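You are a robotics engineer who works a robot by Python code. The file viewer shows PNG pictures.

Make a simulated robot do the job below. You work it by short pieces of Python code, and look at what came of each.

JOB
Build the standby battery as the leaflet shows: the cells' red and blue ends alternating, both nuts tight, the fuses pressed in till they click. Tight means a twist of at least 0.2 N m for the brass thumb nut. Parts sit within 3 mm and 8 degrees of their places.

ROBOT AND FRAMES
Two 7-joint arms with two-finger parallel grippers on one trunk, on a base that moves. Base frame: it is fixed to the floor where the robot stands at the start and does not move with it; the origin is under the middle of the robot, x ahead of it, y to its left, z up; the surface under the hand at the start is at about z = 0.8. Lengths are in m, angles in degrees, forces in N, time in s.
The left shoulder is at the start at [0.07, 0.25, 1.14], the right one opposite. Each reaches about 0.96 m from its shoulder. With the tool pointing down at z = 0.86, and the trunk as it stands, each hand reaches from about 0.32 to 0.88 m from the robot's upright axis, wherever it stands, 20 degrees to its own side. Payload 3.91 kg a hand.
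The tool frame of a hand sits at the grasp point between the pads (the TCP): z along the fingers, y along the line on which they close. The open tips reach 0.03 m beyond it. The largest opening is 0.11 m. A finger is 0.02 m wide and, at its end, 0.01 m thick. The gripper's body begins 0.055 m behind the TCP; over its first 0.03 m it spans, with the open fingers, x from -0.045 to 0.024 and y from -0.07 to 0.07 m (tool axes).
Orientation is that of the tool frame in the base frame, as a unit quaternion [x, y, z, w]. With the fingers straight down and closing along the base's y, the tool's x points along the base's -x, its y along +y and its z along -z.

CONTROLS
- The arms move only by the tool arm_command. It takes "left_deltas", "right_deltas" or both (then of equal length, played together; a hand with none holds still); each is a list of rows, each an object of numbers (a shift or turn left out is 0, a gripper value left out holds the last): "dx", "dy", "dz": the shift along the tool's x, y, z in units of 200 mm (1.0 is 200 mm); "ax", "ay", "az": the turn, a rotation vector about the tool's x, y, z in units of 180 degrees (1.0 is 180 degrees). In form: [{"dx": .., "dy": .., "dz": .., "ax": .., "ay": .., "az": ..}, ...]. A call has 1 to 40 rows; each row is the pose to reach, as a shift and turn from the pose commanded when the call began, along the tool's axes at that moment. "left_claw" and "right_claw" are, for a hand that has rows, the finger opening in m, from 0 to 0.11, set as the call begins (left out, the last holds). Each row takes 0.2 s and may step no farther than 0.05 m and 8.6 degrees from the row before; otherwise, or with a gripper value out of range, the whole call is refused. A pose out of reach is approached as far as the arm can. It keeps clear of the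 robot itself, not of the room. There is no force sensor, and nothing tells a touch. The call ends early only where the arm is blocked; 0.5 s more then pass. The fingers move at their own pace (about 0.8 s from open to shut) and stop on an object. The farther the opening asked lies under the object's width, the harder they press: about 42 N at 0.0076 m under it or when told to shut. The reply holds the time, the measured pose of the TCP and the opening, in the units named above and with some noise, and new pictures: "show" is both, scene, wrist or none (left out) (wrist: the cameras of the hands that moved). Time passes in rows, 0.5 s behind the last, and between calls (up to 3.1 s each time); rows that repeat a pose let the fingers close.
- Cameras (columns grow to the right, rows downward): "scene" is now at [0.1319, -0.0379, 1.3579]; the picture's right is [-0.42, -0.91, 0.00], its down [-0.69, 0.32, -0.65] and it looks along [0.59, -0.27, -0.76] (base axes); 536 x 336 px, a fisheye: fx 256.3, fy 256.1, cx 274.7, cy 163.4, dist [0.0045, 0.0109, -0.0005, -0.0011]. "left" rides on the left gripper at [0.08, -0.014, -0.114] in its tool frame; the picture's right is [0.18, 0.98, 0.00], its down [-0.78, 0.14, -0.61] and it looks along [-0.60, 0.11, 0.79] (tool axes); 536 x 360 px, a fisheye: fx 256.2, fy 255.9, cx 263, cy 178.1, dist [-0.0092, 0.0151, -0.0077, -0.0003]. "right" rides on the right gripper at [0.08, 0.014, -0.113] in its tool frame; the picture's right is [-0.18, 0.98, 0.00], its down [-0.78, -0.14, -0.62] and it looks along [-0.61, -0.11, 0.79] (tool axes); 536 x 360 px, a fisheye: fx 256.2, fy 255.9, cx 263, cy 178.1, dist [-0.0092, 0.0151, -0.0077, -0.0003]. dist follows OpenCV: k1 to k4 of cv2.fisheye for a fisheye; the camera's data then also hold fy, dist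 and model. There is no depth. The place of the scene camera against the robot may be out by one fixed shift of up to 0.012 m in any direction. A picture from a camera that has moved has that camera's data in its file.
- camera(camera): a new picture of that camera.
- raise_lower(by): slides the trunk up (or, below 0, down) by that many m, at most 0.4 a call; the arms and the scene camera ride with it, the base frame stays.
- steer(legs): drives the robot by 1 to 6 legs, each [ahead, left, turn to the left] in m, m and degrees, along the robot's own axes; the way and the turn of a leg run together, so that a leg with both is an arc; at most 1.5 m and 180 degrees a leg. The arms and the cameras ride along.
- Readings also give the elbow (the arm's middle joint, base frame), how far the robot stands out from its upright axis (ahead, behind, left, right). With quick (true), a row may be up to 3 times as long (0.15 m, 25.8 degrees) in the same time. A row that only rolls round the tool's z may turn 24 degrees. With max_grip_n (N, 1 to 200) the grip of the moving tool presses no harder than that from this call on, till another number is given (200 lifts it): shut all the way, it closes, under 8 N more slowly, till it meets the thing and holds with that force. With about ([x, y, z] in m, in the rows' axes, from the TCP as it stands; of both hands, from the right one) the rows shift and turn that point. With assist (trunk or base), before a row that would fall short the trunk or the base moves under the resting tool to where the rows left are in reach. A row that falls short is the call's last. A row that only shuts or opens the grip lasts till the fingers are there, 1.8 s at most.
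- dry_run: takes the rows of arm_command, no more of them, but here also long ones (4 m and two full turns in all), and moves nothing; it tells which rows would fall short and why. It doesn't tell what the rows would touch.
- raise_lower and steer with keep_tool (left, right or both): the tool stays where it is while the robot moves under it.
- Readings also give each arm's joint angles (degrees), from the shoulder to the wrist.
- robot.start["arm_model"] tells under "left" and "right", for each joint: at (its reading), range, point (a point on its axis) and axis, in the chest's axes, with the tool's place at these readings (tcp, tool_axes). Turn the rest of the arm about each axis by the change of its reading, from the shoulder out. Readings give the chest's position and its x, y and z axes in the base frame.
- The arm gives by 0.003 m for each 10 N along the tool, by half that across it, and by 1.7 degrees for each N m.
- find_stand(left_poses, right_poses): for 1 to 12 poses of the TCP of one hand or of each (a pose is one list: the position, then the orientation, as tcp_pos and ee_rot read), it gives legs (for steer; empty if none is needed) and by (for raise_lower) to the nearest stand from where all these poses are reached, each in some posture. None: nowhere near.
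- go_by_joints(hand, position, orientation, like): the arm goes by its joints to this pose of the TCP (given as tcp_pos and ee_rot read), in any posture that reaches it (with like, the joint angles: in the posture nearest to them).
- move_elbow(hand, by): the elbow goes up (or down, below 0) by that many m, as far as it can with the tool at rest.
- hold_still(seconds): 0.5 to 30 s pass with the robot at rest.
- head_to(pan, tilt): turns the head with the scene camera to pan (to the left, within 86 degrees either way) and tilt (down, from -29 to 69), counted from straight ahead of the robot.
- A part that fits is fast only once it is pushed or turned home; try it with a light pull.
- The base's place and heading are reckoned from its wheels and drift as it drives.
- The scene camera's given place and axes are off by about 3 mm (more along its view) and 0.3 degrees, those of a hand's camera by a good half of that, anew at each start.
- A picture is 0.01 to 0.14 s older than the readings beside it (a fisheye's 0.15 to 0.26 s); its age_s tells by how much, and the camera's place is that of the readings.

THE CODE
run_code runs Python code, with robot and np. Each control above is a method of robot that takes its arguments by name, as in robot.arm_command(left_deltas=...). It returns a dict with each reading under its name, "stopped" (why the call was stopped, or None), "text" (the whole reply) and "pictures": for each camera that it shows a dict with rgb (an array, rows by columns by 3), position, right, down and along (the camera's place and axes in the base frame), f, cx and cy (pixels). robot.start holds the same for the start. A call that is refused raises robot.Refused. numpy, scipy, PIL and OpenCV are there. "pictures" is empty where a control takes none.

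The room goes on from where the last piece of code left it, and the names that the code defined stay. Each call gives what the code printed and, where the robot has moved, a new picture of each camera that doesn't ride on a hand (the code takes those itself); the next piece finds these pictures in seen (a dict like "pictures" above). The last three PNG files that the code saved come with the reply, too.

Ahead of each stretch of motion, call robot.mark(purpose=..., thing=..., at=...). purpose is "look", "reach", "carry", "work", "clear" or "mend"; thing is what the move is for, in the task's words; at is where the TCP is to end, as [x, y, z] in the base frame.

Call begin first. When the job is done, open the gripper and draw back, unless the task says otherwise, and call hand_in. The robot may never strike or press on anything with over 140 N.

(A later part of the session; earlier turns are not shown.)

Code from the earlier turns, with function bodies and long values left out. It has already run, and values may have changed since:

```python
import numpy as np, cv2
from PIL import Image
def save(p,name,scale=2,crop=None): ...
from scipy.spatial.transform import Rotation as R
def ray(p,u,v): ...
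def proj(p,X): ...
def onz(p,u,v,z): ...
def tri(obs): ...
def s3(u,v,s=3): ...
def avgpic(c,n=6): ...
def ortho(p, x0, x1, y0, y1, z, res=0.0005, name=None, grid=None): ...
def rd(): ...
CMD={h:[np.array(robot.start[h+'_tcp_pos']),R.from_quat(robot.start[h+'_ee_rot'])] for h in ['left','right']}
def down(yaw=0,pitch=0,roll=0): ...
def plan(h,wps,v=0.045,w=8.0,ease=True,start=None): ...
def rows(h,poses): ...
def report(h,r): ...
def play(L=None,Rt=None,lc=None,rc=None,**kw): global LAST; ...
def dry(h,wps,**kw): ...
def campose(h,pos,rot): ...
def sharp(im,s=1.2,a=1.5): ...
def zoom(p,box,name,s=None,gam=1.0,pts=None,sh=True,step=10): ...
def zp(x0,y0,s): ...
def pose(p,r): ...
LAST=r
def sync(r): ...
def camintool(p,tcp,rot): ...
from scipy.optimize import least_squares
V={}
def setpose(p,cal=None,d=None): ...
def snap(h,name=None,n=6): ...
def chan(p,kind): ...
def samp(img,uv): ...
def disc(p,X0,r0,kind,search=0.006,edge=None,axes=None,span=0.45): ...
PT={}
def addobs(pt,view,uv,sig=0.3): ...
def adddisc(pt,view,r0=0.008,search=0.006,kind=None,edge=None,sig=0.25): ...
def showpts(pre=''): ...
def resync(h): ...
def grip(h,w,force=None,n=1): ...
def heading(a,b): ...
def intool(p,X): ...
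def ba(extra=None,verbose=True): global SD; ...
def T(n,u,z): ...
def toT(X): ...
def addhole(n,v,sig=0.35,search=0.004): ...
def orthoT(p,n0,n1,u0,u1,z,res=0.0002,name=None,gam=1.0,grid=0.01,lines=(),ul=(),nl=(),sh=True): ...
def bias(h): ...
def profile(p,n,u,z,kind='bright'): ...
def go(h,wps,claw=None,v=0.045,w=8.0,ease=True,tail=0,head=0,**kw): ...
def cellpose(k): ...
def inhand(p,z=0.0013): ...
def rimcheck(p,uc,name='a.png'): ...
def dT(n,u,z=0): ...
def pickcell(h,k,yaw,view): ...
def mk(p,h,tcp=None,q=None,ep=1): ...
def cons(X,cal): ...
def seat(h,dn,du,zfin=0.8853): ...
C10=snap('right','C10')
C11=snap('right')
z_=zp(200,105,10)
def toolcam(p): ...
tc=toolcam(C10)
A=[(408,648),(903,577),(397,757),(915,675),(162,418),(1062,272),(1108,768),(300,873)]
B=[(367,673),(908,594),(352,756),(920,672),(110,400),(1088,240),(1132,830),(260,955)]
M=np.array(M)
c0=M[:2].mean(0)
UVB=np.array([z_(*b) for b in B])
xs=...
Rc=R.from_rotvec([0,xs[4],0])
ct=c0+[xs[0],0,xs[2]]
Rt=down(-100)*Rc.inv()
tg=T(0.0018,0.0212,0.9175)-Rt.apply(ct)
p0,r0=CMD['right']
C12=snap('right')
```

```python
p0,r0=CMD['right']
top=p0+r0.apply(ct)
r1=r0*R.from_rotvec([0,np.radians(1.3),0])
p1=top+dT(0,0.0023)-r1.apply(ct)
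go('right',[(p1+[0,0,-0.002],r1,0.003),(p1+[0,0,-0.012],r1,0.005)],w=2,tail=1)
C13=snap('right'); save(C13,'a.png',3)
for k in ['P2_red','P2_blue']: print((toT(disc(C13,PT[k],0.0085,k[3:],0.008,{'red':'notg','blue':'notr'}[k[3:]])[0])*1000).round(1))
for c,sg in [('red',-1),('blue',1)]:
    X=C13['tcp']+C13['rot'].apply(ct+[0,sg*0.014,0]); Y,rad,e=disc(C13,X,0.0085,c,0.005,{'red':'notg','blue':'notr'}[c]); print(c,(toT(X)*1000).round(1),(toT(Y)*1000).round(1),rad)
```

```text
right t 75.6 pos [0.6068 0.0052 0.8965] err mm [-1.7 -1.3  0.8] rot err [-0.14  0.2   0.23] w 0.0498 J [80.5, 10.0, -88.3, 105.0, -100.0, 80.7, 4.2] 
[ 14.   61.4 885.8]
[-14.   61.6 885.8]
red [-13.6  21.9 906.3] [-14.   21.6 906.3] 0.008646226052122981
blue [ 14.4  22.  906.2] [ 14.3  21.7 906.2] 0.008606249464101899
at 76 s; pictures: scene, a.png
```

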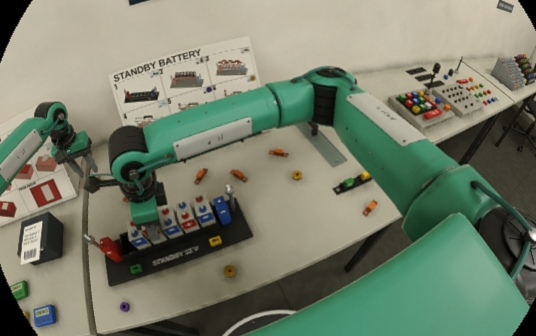

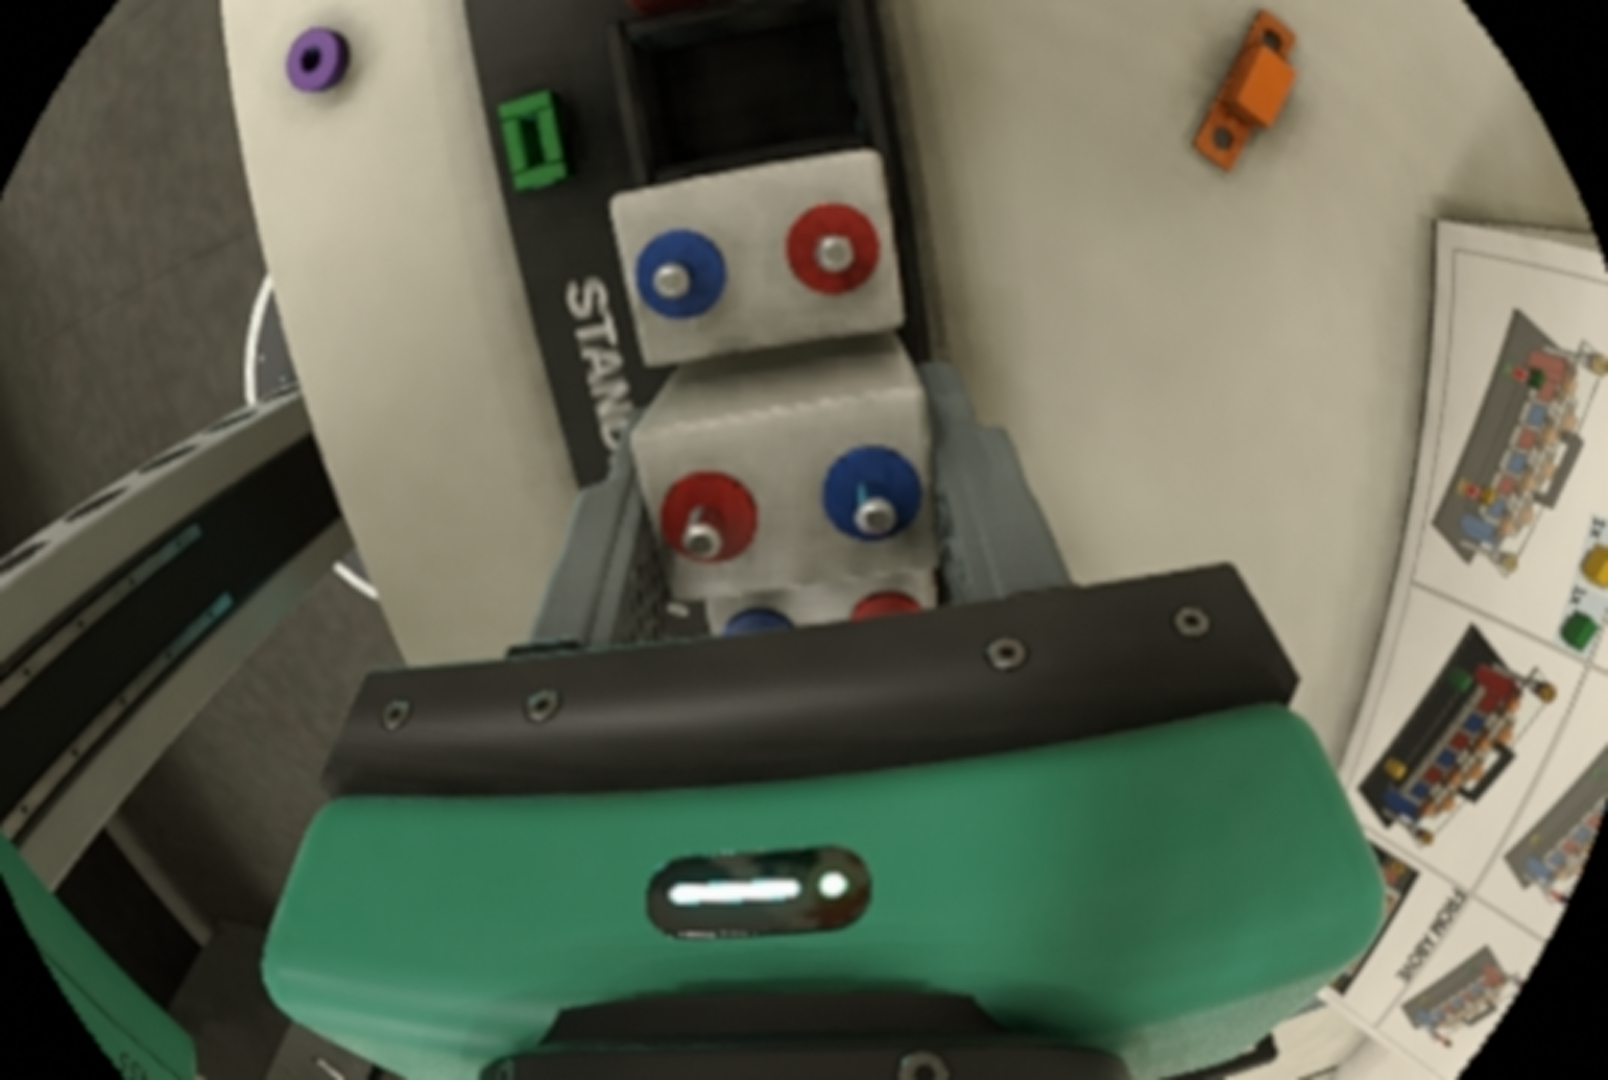

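```python
p0,r0=CMD['right']
robot.mark(purpose='carry',thing='cell',at=(p0+[0,0,-0.021]).tolist())
go('right',[(p0+[0,0,-0.022],r0,0.009)])
ztop=(np.array(LAST['right_tcp_pos'])+R.from_quat(LAST['right_ee_rot']).apply(ct))[2]; print(ztop)
if ztop<0.8885:
    p0,r0=CMD['right']
    c,hd=cellpose('C'); yaw=hd-90
    w=[(p0+[0,0,0.10],r0),(T(-0.03,-0.2,0.99),down(-120)),(c+[0.03,0.08,0.09],down(yaw+4)),((c[0],c[1],0.935),down(yaw))]
    r=dry('right',w)
    robot.mark(purpose='reach',thing='cell',at=[c[0],c[1],0.875])
    go('right',w,claw=0.072,head=1,tail=2)
    C14=snap('right','C14'); save(C14,'a.png',3)
    for k in ['C_red','C_blue']: print(PT[k]); adddisc(k,'C14')
    S5=snap('scene','S5'); zoom(S5,(80,170,270,300),'b.png')
```

```text
right t 76.6 pos [0.607  0.0059 0.8754] err mm [-1.5 -0.6  1.7] rot err [-0.23  0.13  0.22] w 0.0498 J [78.9, 9.9, -89.9, 104.5, -102.0, 79.3, 4.0] 
0.8851680782924418
19 every row is in reach
right t 82.2 pos [ 0.3677 -0.6142  0.9367] err mm [-1.4 -0.7  1.7] rot err [ 0.11  0.12 -0.04] w 0.0717 J [83.5, 107.3, -87.1, 125.4, -90.3, 86.2, 2.5] 
[ 0.36784244 -0.59952006  0.87372996]
C_red C14 [ 0.3682 -0.6001  0.8737] r 8.44 e 0.08
[ 0.37043785 -0.62745118  0.8735682 ]
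C_blue C14 [ 0.3708 -0.6281  0.8736] r 8.49 e 0.11
b.png origin 80 170 scale 7
at 82 s; pictures: scene, a.png, b.png
```

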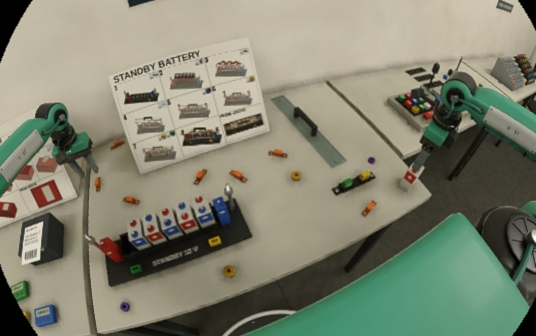

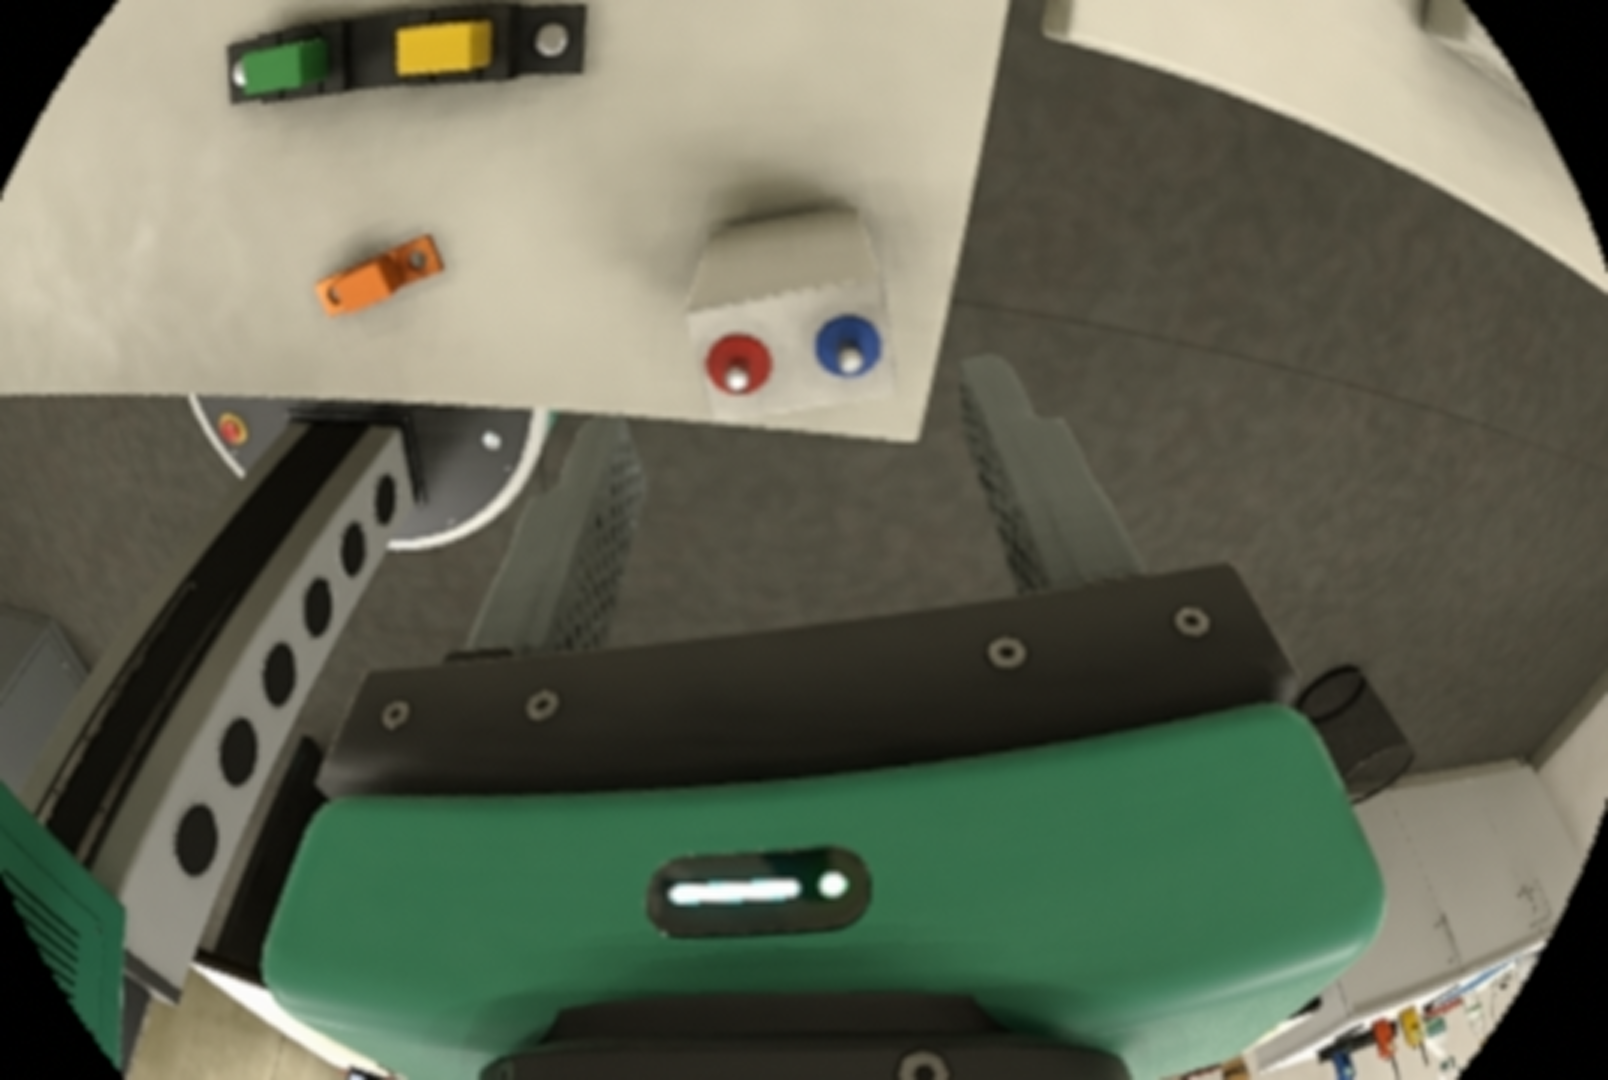

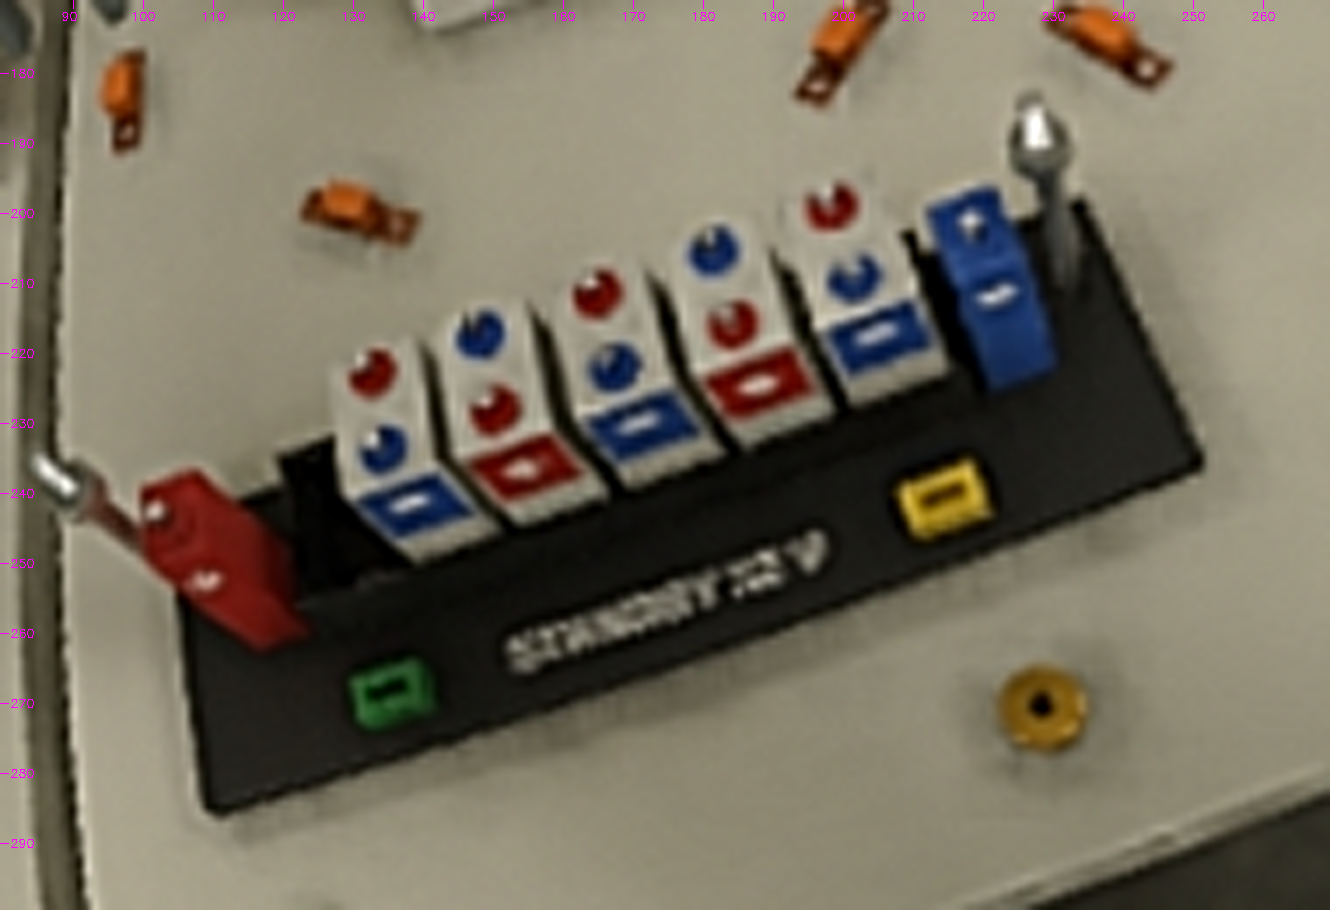

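```python
addhole('h5b','C14',0.4)
ba(cons,False)
C15=pickcell('right','C',cellpose('C')[1]-90,'C15')
ih=inhand(C15); ox=np.mean([v[0] for v in ih.values()])
p0,r0=CMD['right']
uc=0.1005
w=[(p0+[0,0,0.04],r0,0.03),(p0+[0.05,0.09,0.11],down(-160)),(T(-0.06,-0.2,1.015),down(-122)),(T(0,uc-0.04,1.005),down(-103)),(T(0.001,uc+0.001-ox,0.995),down(-100)),(T(0.001,uc+0.001-ox,0.975),down(-100),0.02),(T(0.0015,uc+0.001-ox,0.918),down(-100),0.025)]
r=dry('right',w)
robot.mark(purpose='carry',thing='cell',at=T(0,uc,0.887).tolist())
go('right',w,tail=2)
C16=snap('right','C16'); save(C16,'c.png',3); ih=inhand(C16); print([ (toT(C16['tcp']+C16['rot'].apply(v))*1000).round(1) for v in ih.values()])
rimcheck(C16,uc,'b.png')
```

```text
h5b C14 [ 0.3915 -0.4807  0.8002] [ 0.3903 -0.4802  0.8002] 3.35 0.1
right t 83.4 pos [ 0.3683 -0.6132  0.8767] err mm [-1.7  0.2  2. ] rot err [ 0.22  0.13 -0.11] w 0.0717 J [78.4, 105.5, -93.3, 124.0, -95.5, 76.3, 3.5] 
right t 84.3 pos [ 0.3693 -0.6135  0.8766] err mm [-0.7 -0.1  1.9] rot err [ 0.    0.   -0.11] w 0.0503 J [78.3, 105.5, -93.1, 124.1, -95.7, 76.4, 3.7] 
C_red_h C15 [ 0.3685 -0.5995  0.8737] r 8.73 e 0.11
C_blue_h C15 [ 0.371  -0.6278  0.8735] r 8.71 e 0.12
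blue [ 1.59 14.36  1.3 ] 8.59
red [  1.62 -13.63   1.3 ] 8.61
24 every row is in reach
right t 90.5 pos [0.6215 0.0866 0.9182] err mm [-1.1 -0.1  0.2] rot err [0.03 0.32 0.34] w 0.0503 J [86.4, -7.3, -91.1, 87.6, -93.5, 89.3, 4.4] 
blue [ 1.59 14.18  1.3 ] 8.56
red [  1.58 -13.59   1.3 ] 8.57
[array([ 14.6, 101.3, 916.8]), array([-13.2, 101.1, 917. ])]
tcp in tray [4.000e-01 9.960e+01 9.182e+02]
at 90 s; pictures: scene, a.png, c.png, b.png
```

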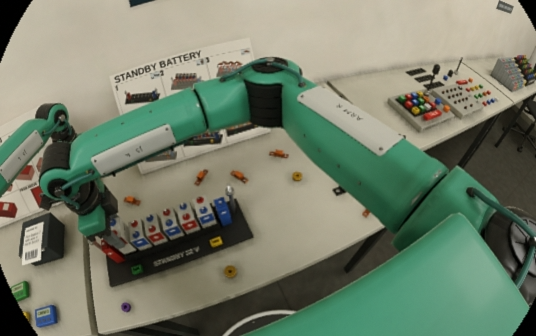

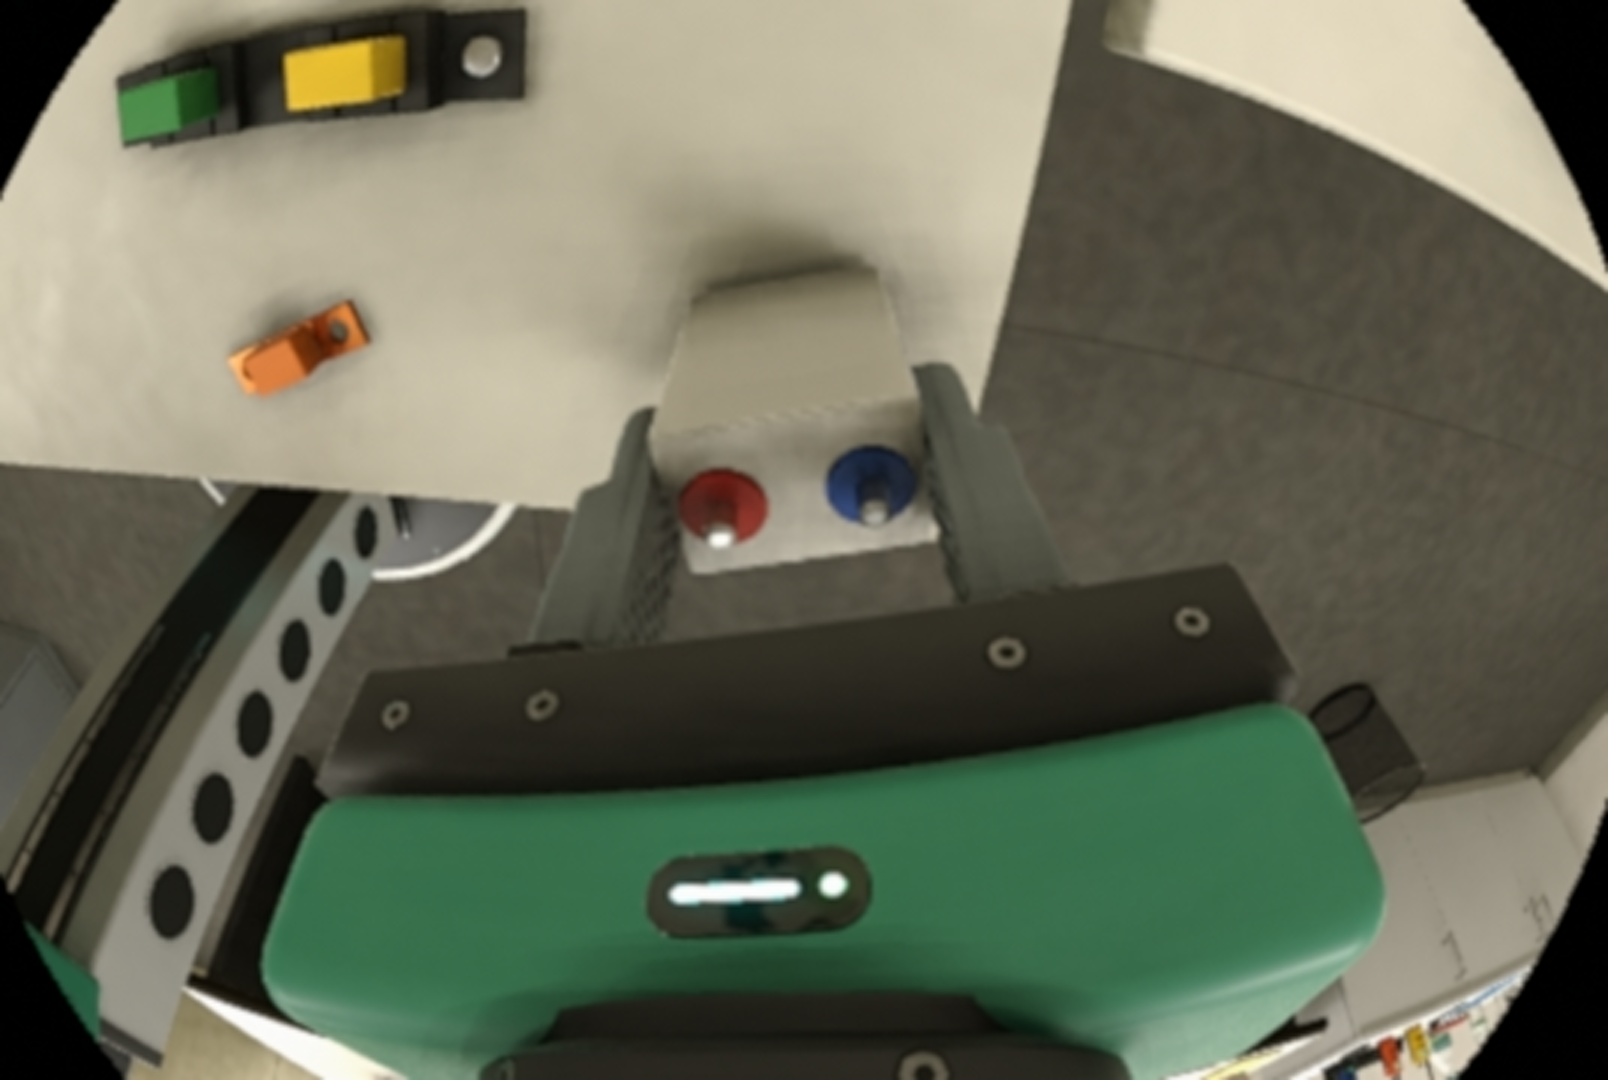

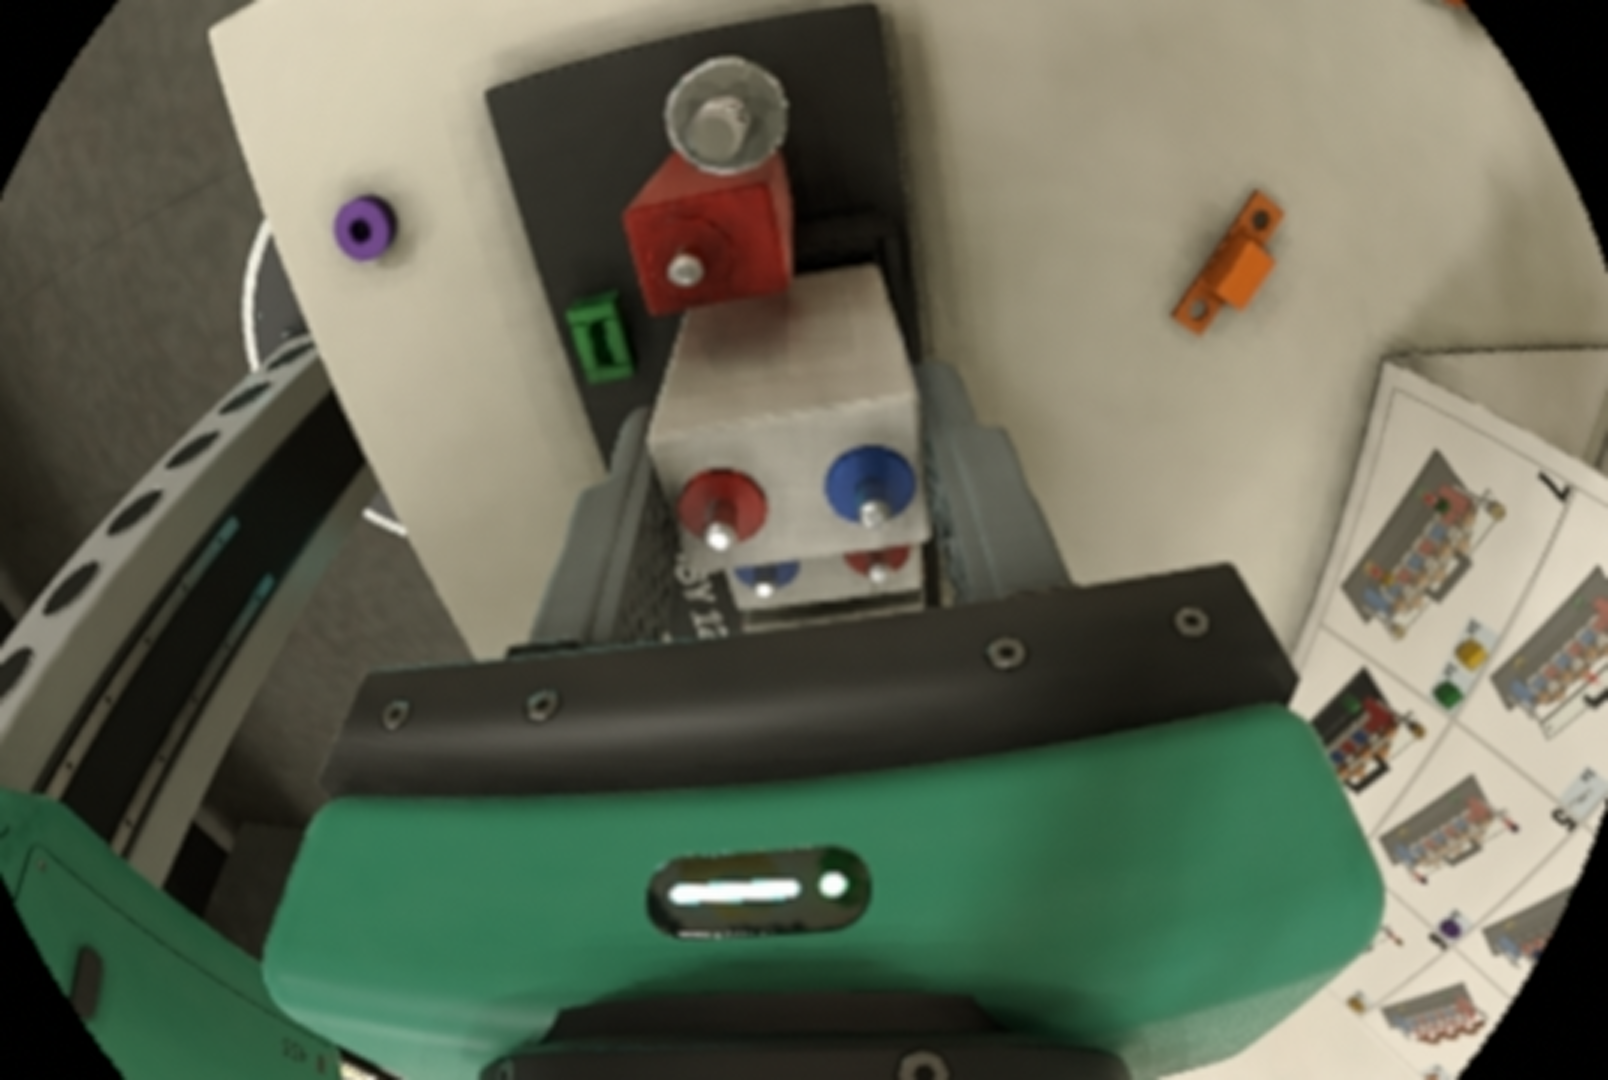

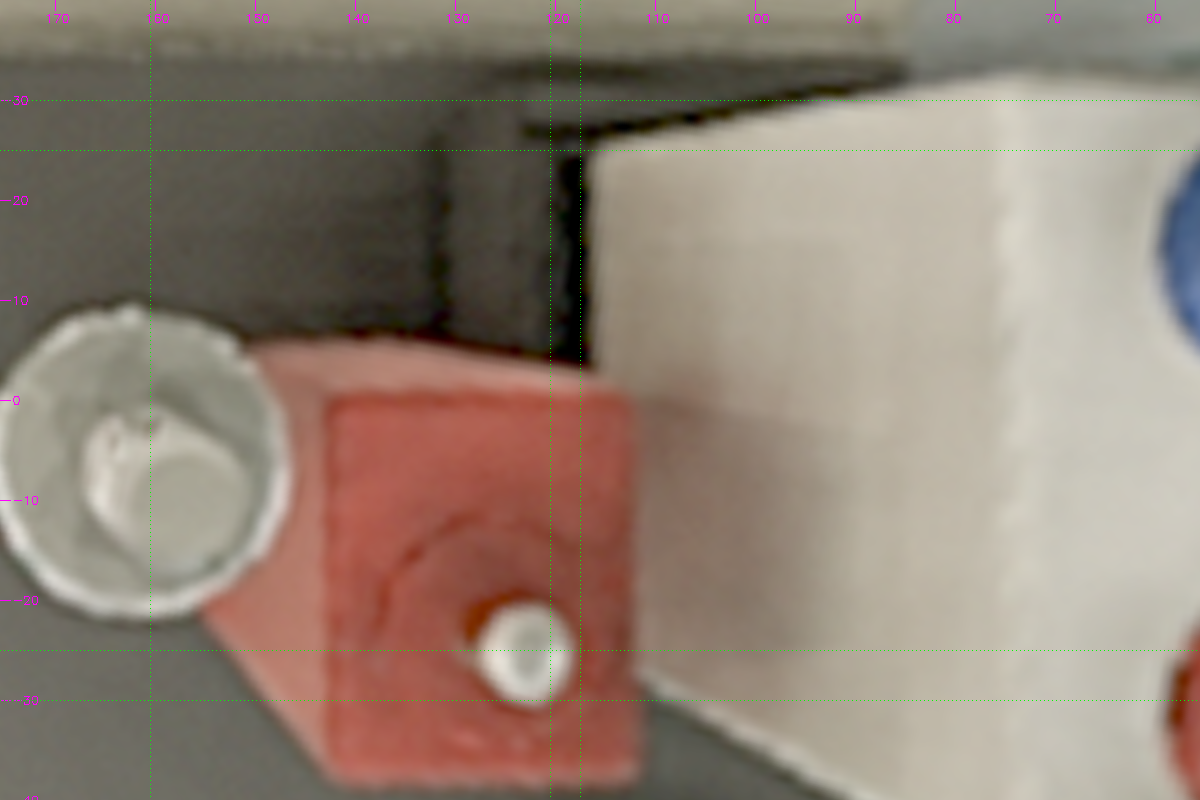

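```python
def stud(p,X0,search=0.004,r=0.0028):
    q=dict(p); f=p['rgb'].astype(np.float32); mn=f.min(2); q['rgb']=np.repeat(np.minimum(mn,np.percentile(mn,99)*0.6)[...,None],3,2)
    X=np.array(X0,float)
    return disc(q,X,r,'bright',search,span=0.5)
ims=[orthoT(C16,-0.03,0.03,0.045,0.185,0.8951,res=0.0001,gam=0.8,ul=[0.0612,0.1012,0.1412],nl=[-0.014,0.014]),
     orthoT(C16,-0.03,0.03,0.045,0.185,0.8405,res=0.0001,gam=0.5,ul=[0.1182],nl=[-0.025,0.025])]
Image.fromarray(np.vstack(ims)).save('a.png')
ims=[orthoT(V['C4'],-0.03,0.03,-0.185,-0.005,0.8951,res=0.00012,gam=0.8,ul=[-0.02,-0.10,-0.14],nl=[-0.014,0.014]),orthoT(V['B7'],-0.03,0.03,0.005,0.185,0.8858,res=0.00012,gam=0.8,ul=[0.06,0.14],nl=[-0.014,0.014])]
Image.fromarray(np.vstack(ims)).save('b.png')
```

```text
at 90 s; pictures: a.png, b.png
```

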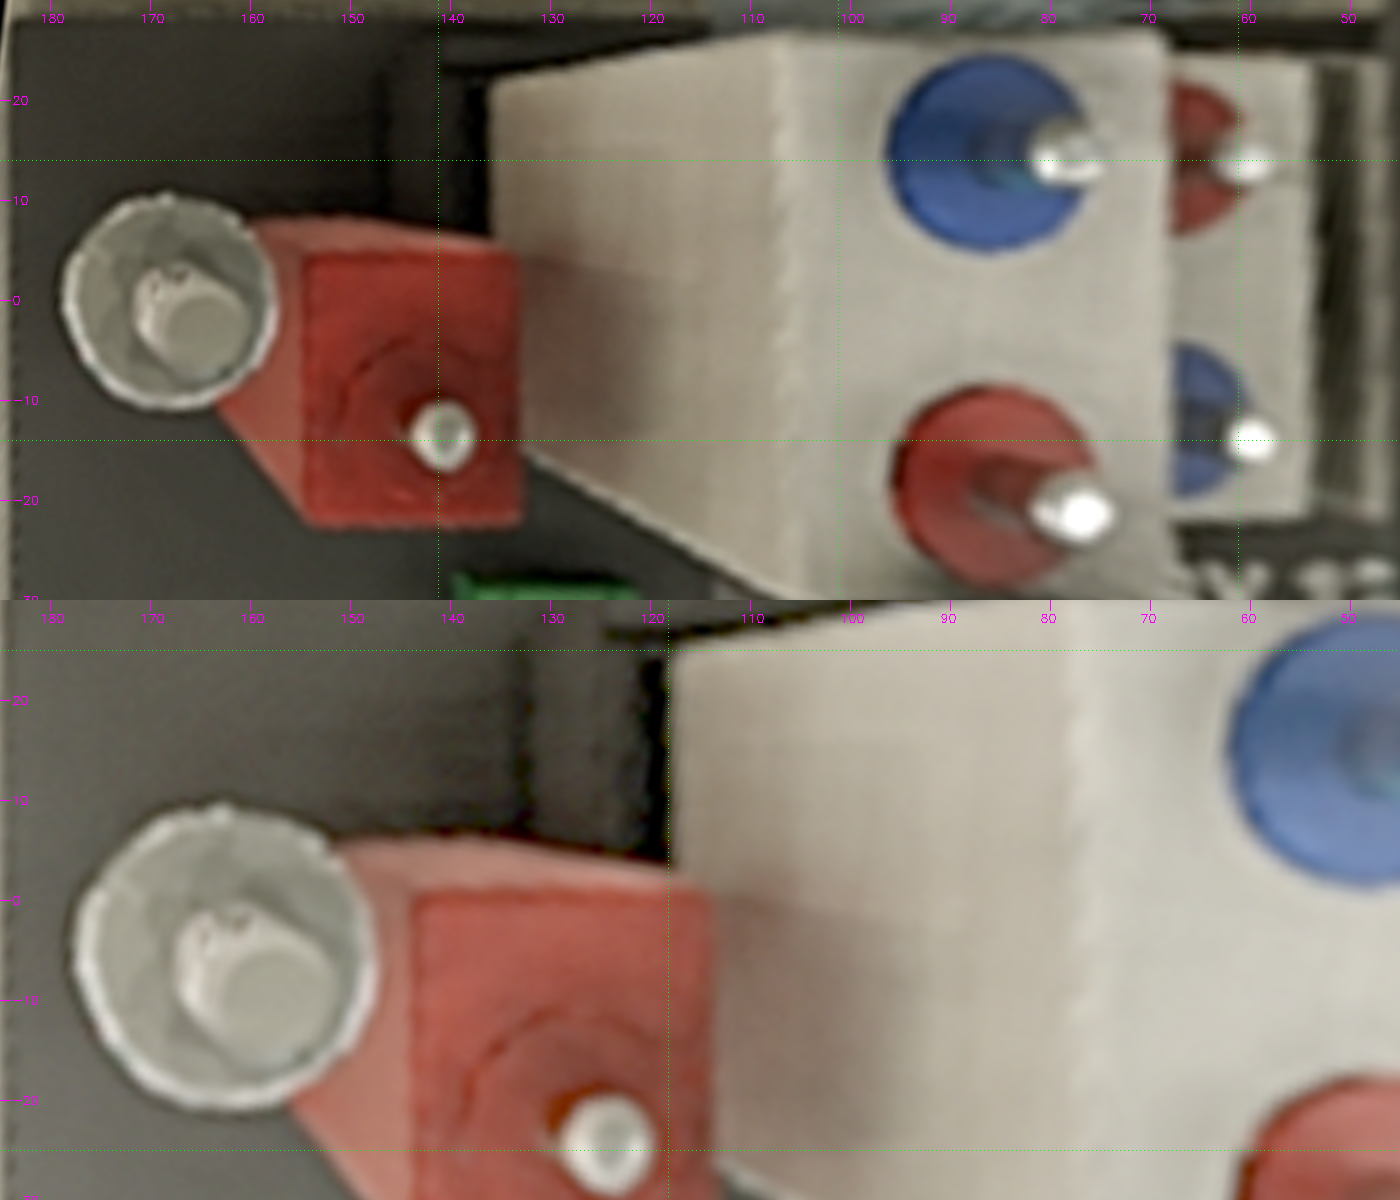

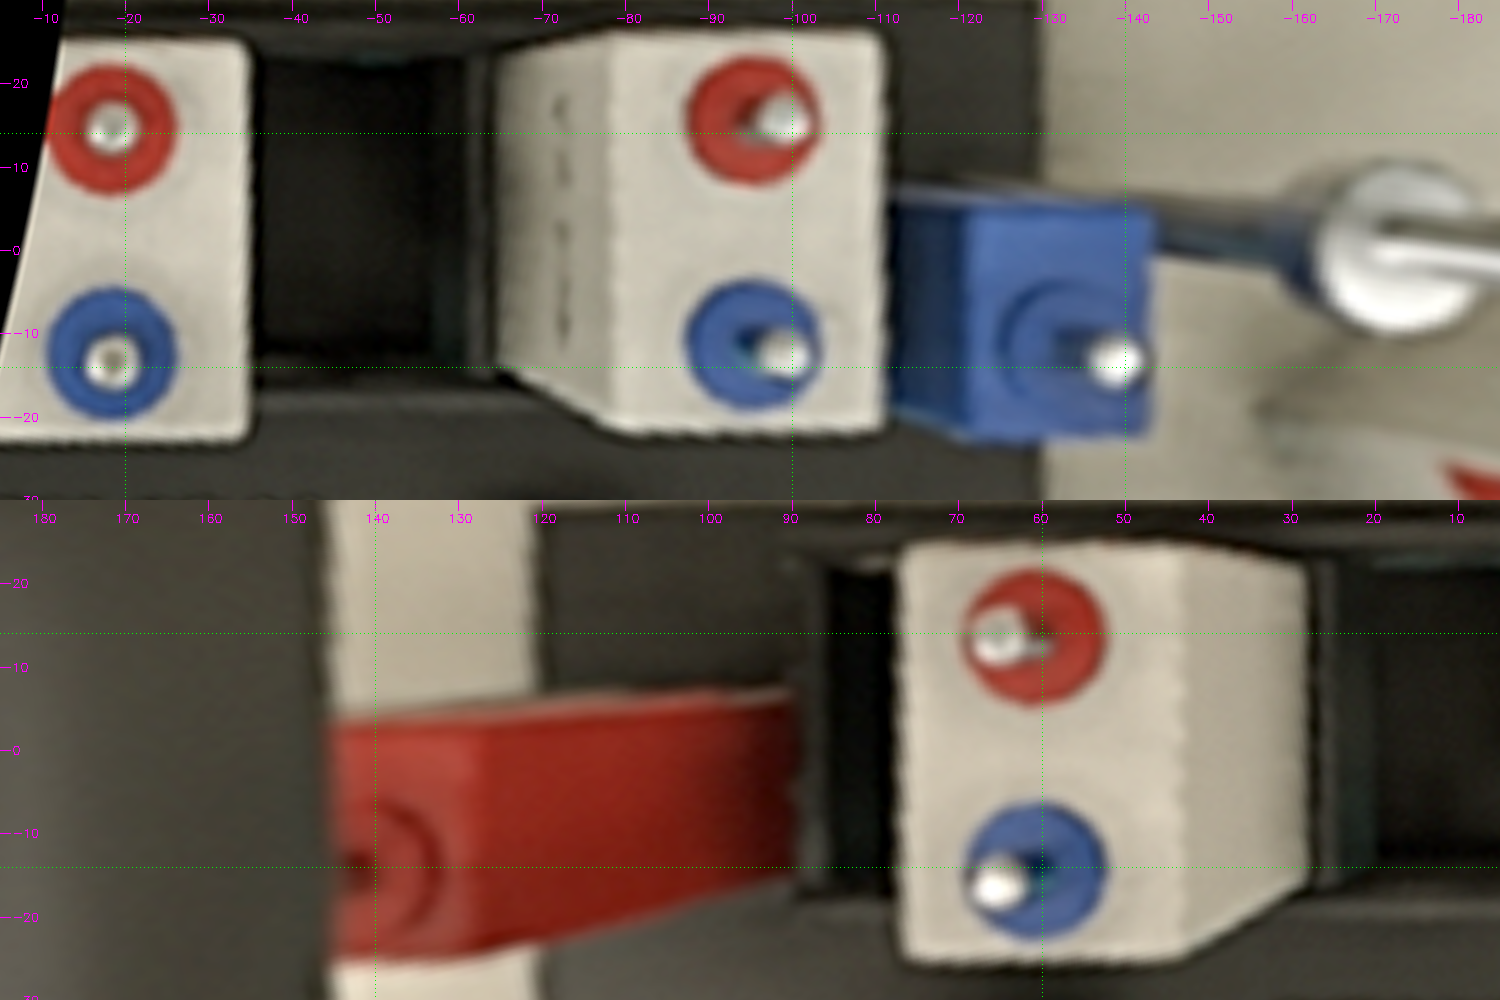

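```python
p0,r0=CMD['right']; e0=bias('right')[2]
d=dT(0,0.0002)
go('right',[(p0+d+[0,0,-0.010],r0,0.005)],tail=0)
e1=bias('right')[2]; print(e0,e1)
if e1-e0<0.0018:
    go('right',[(p0+d+[0,0,0.8865-p0[2]],r0,0.010)])
    print(toT(LAST['right_tcp_pos'])*1000)
C17=snap('right','C17'); save(C17,'a.png',3); ih=inhand(C17)
```

```text
right t 91.5 pos [0.6227 0.088  0.9081] err mm [0.  1.1 0.1] rot err [0.19 0.31 0.18] w 0.0503 J [85.6, -7.2, -91.7, 87.6, -94.3, 88.4, 4.5] 
0.00019999999999997797 9.999999999998899e-05
right t 92.5 pos [0.6223 0.0877 0.8886] err mm [-0.4  0.8  2.1] rot err [0.34 0.13 0.02] w 0.0503 J [84.1, -7.2, -93.2, 87.4, -95.8, 86.9, 4.5] 
[  1.00385128 100.82386361 888.6       ]
blue [ 1.58 14.22  1.31] 8.58
red [  1.6  -13.61   1.31] 8.6
at 93 s; pictures: scene, a.png
```

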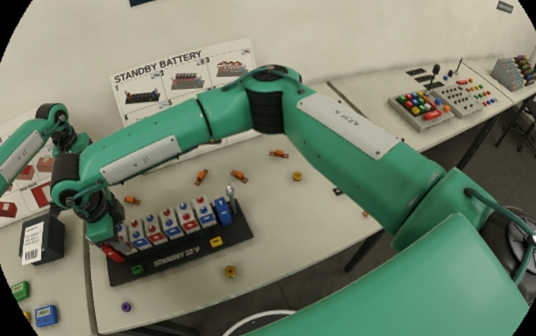

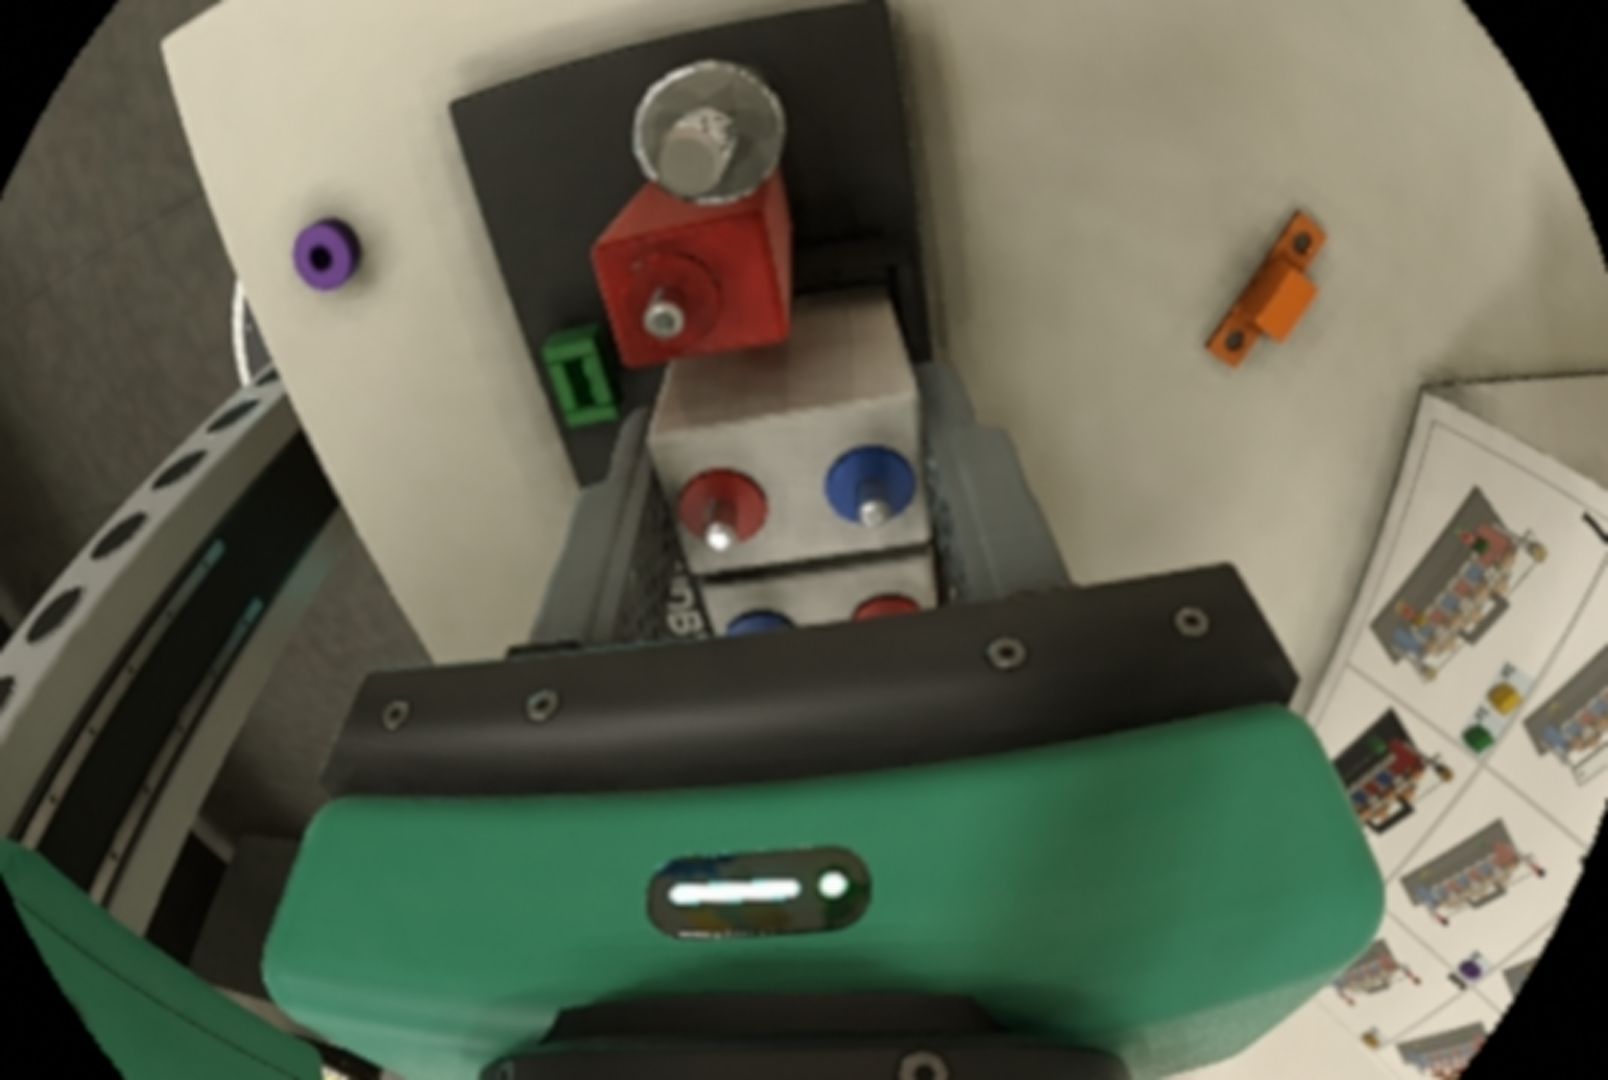

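```python
p0,r0=CMD['right']
robot.mark(purpose='clear',thing='cell',at=T(0.01,0.06,0.965).tolist())
go('right',[(p0+[0,0,0.06],r0),(T(0.02,0.03,0.975),r0)],claw=0.072,head=1,tail=2)
C18=snap('right','C18'); save(C18,'a.png',3)
for i,u in enumerate([0.1,0.06,0.02,-0.02,-0.06,-0.1]):
    for c in ['red','blue']:
        k='Q%d_%s'%(i+1,c); n=(-0.014 if (c=='red')==(i%2==0) else 0.014); PT[k]=T(n,u+0.0005,0.8858)
        if i<4: print((toT(adddisc(k,'C18',search=0.004))*1000).round(1))
PT['h2b']=np.array([0.740,-0.170,0.80])
l2=(PT['h2a']+PT['h2b'])/2; y2=heading(PT['h2a'],PT['h2b']); print(l2,y2)
robot.mark(purpose='reach',thing='link',at=[l2[0],l2[1],0.83])
go('right',[(T(0.12,-0.10,0.95),down(-68)),((l2[0],l2[1],0.875),down(y2))],claw=0.034,tail=2)
C19=snap('right','C19'); save(C19,'b.png',3)
S6=snap('scene','S6'); zoom(S6,(80,170,270,300),'c.png');
```

```text
right t 94.5 pos [0.6278 0.0127 0.9754] err mm [-0.9 -2.   0.4] rot err [-0.16  0.01  0.02] w 0.0718 J [90.7, 2.8, -87.0, 96.1, -89.2, 93.1, 3.0] 
Q1_red C18 [0.608  0.0897 0.8858] r 8.27 e 0.08
[-13.4 100.3 885.8]
Q1_blue C18 [0.6355 0.0849 0.8858] r 8.21 e 0.09
[ 14.5 100.4 885.8]
Q2_red C18 [0.6287 0.0456 0.8858] r 8.25 e 0.03
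[ 14.6  60.5 885.8]
Q2_blue C18 [0.6013 0.0505 0.8858] r 8.32 e 0.08
[-13.3  60.6 885.8]
Q3_red C18 [0.5945 0.0118 0.8858] r 8.32 e 0.09
[-13.2  21.3 885.8]
Q3_blue C18 [0.6219 0.007  0.8858] r 8.37 e 0.13
[ 14.6  21.3 885.8]
Q4_red C18 [ 0.6148 -0.0331  0.8858] r 8.44 e 0.08
[ 14.6 -19.4 885.8]
Q4_blue C18 [ 0.5875 -0.0282  0.8858] r 8.36 e 0.12
[-13.2 -19.4 885.8]
[ 0.72891513 -0.15357799  0.80010821] -55.980627121363504
right t 96.6 pos [ 0.7278 -0.1545  0.8761] err mm [-1.1 -0.9  1.1] rot err [-0.1   0.05 -0.07] w 0.0339 J [83.4, 19.5, -92.0, 88.9, -96.4, 85.8, -64.6] 
c.png origin 80 170 scale 7
at 97 s; pictures: scene, a.png, b.png, c.png
```

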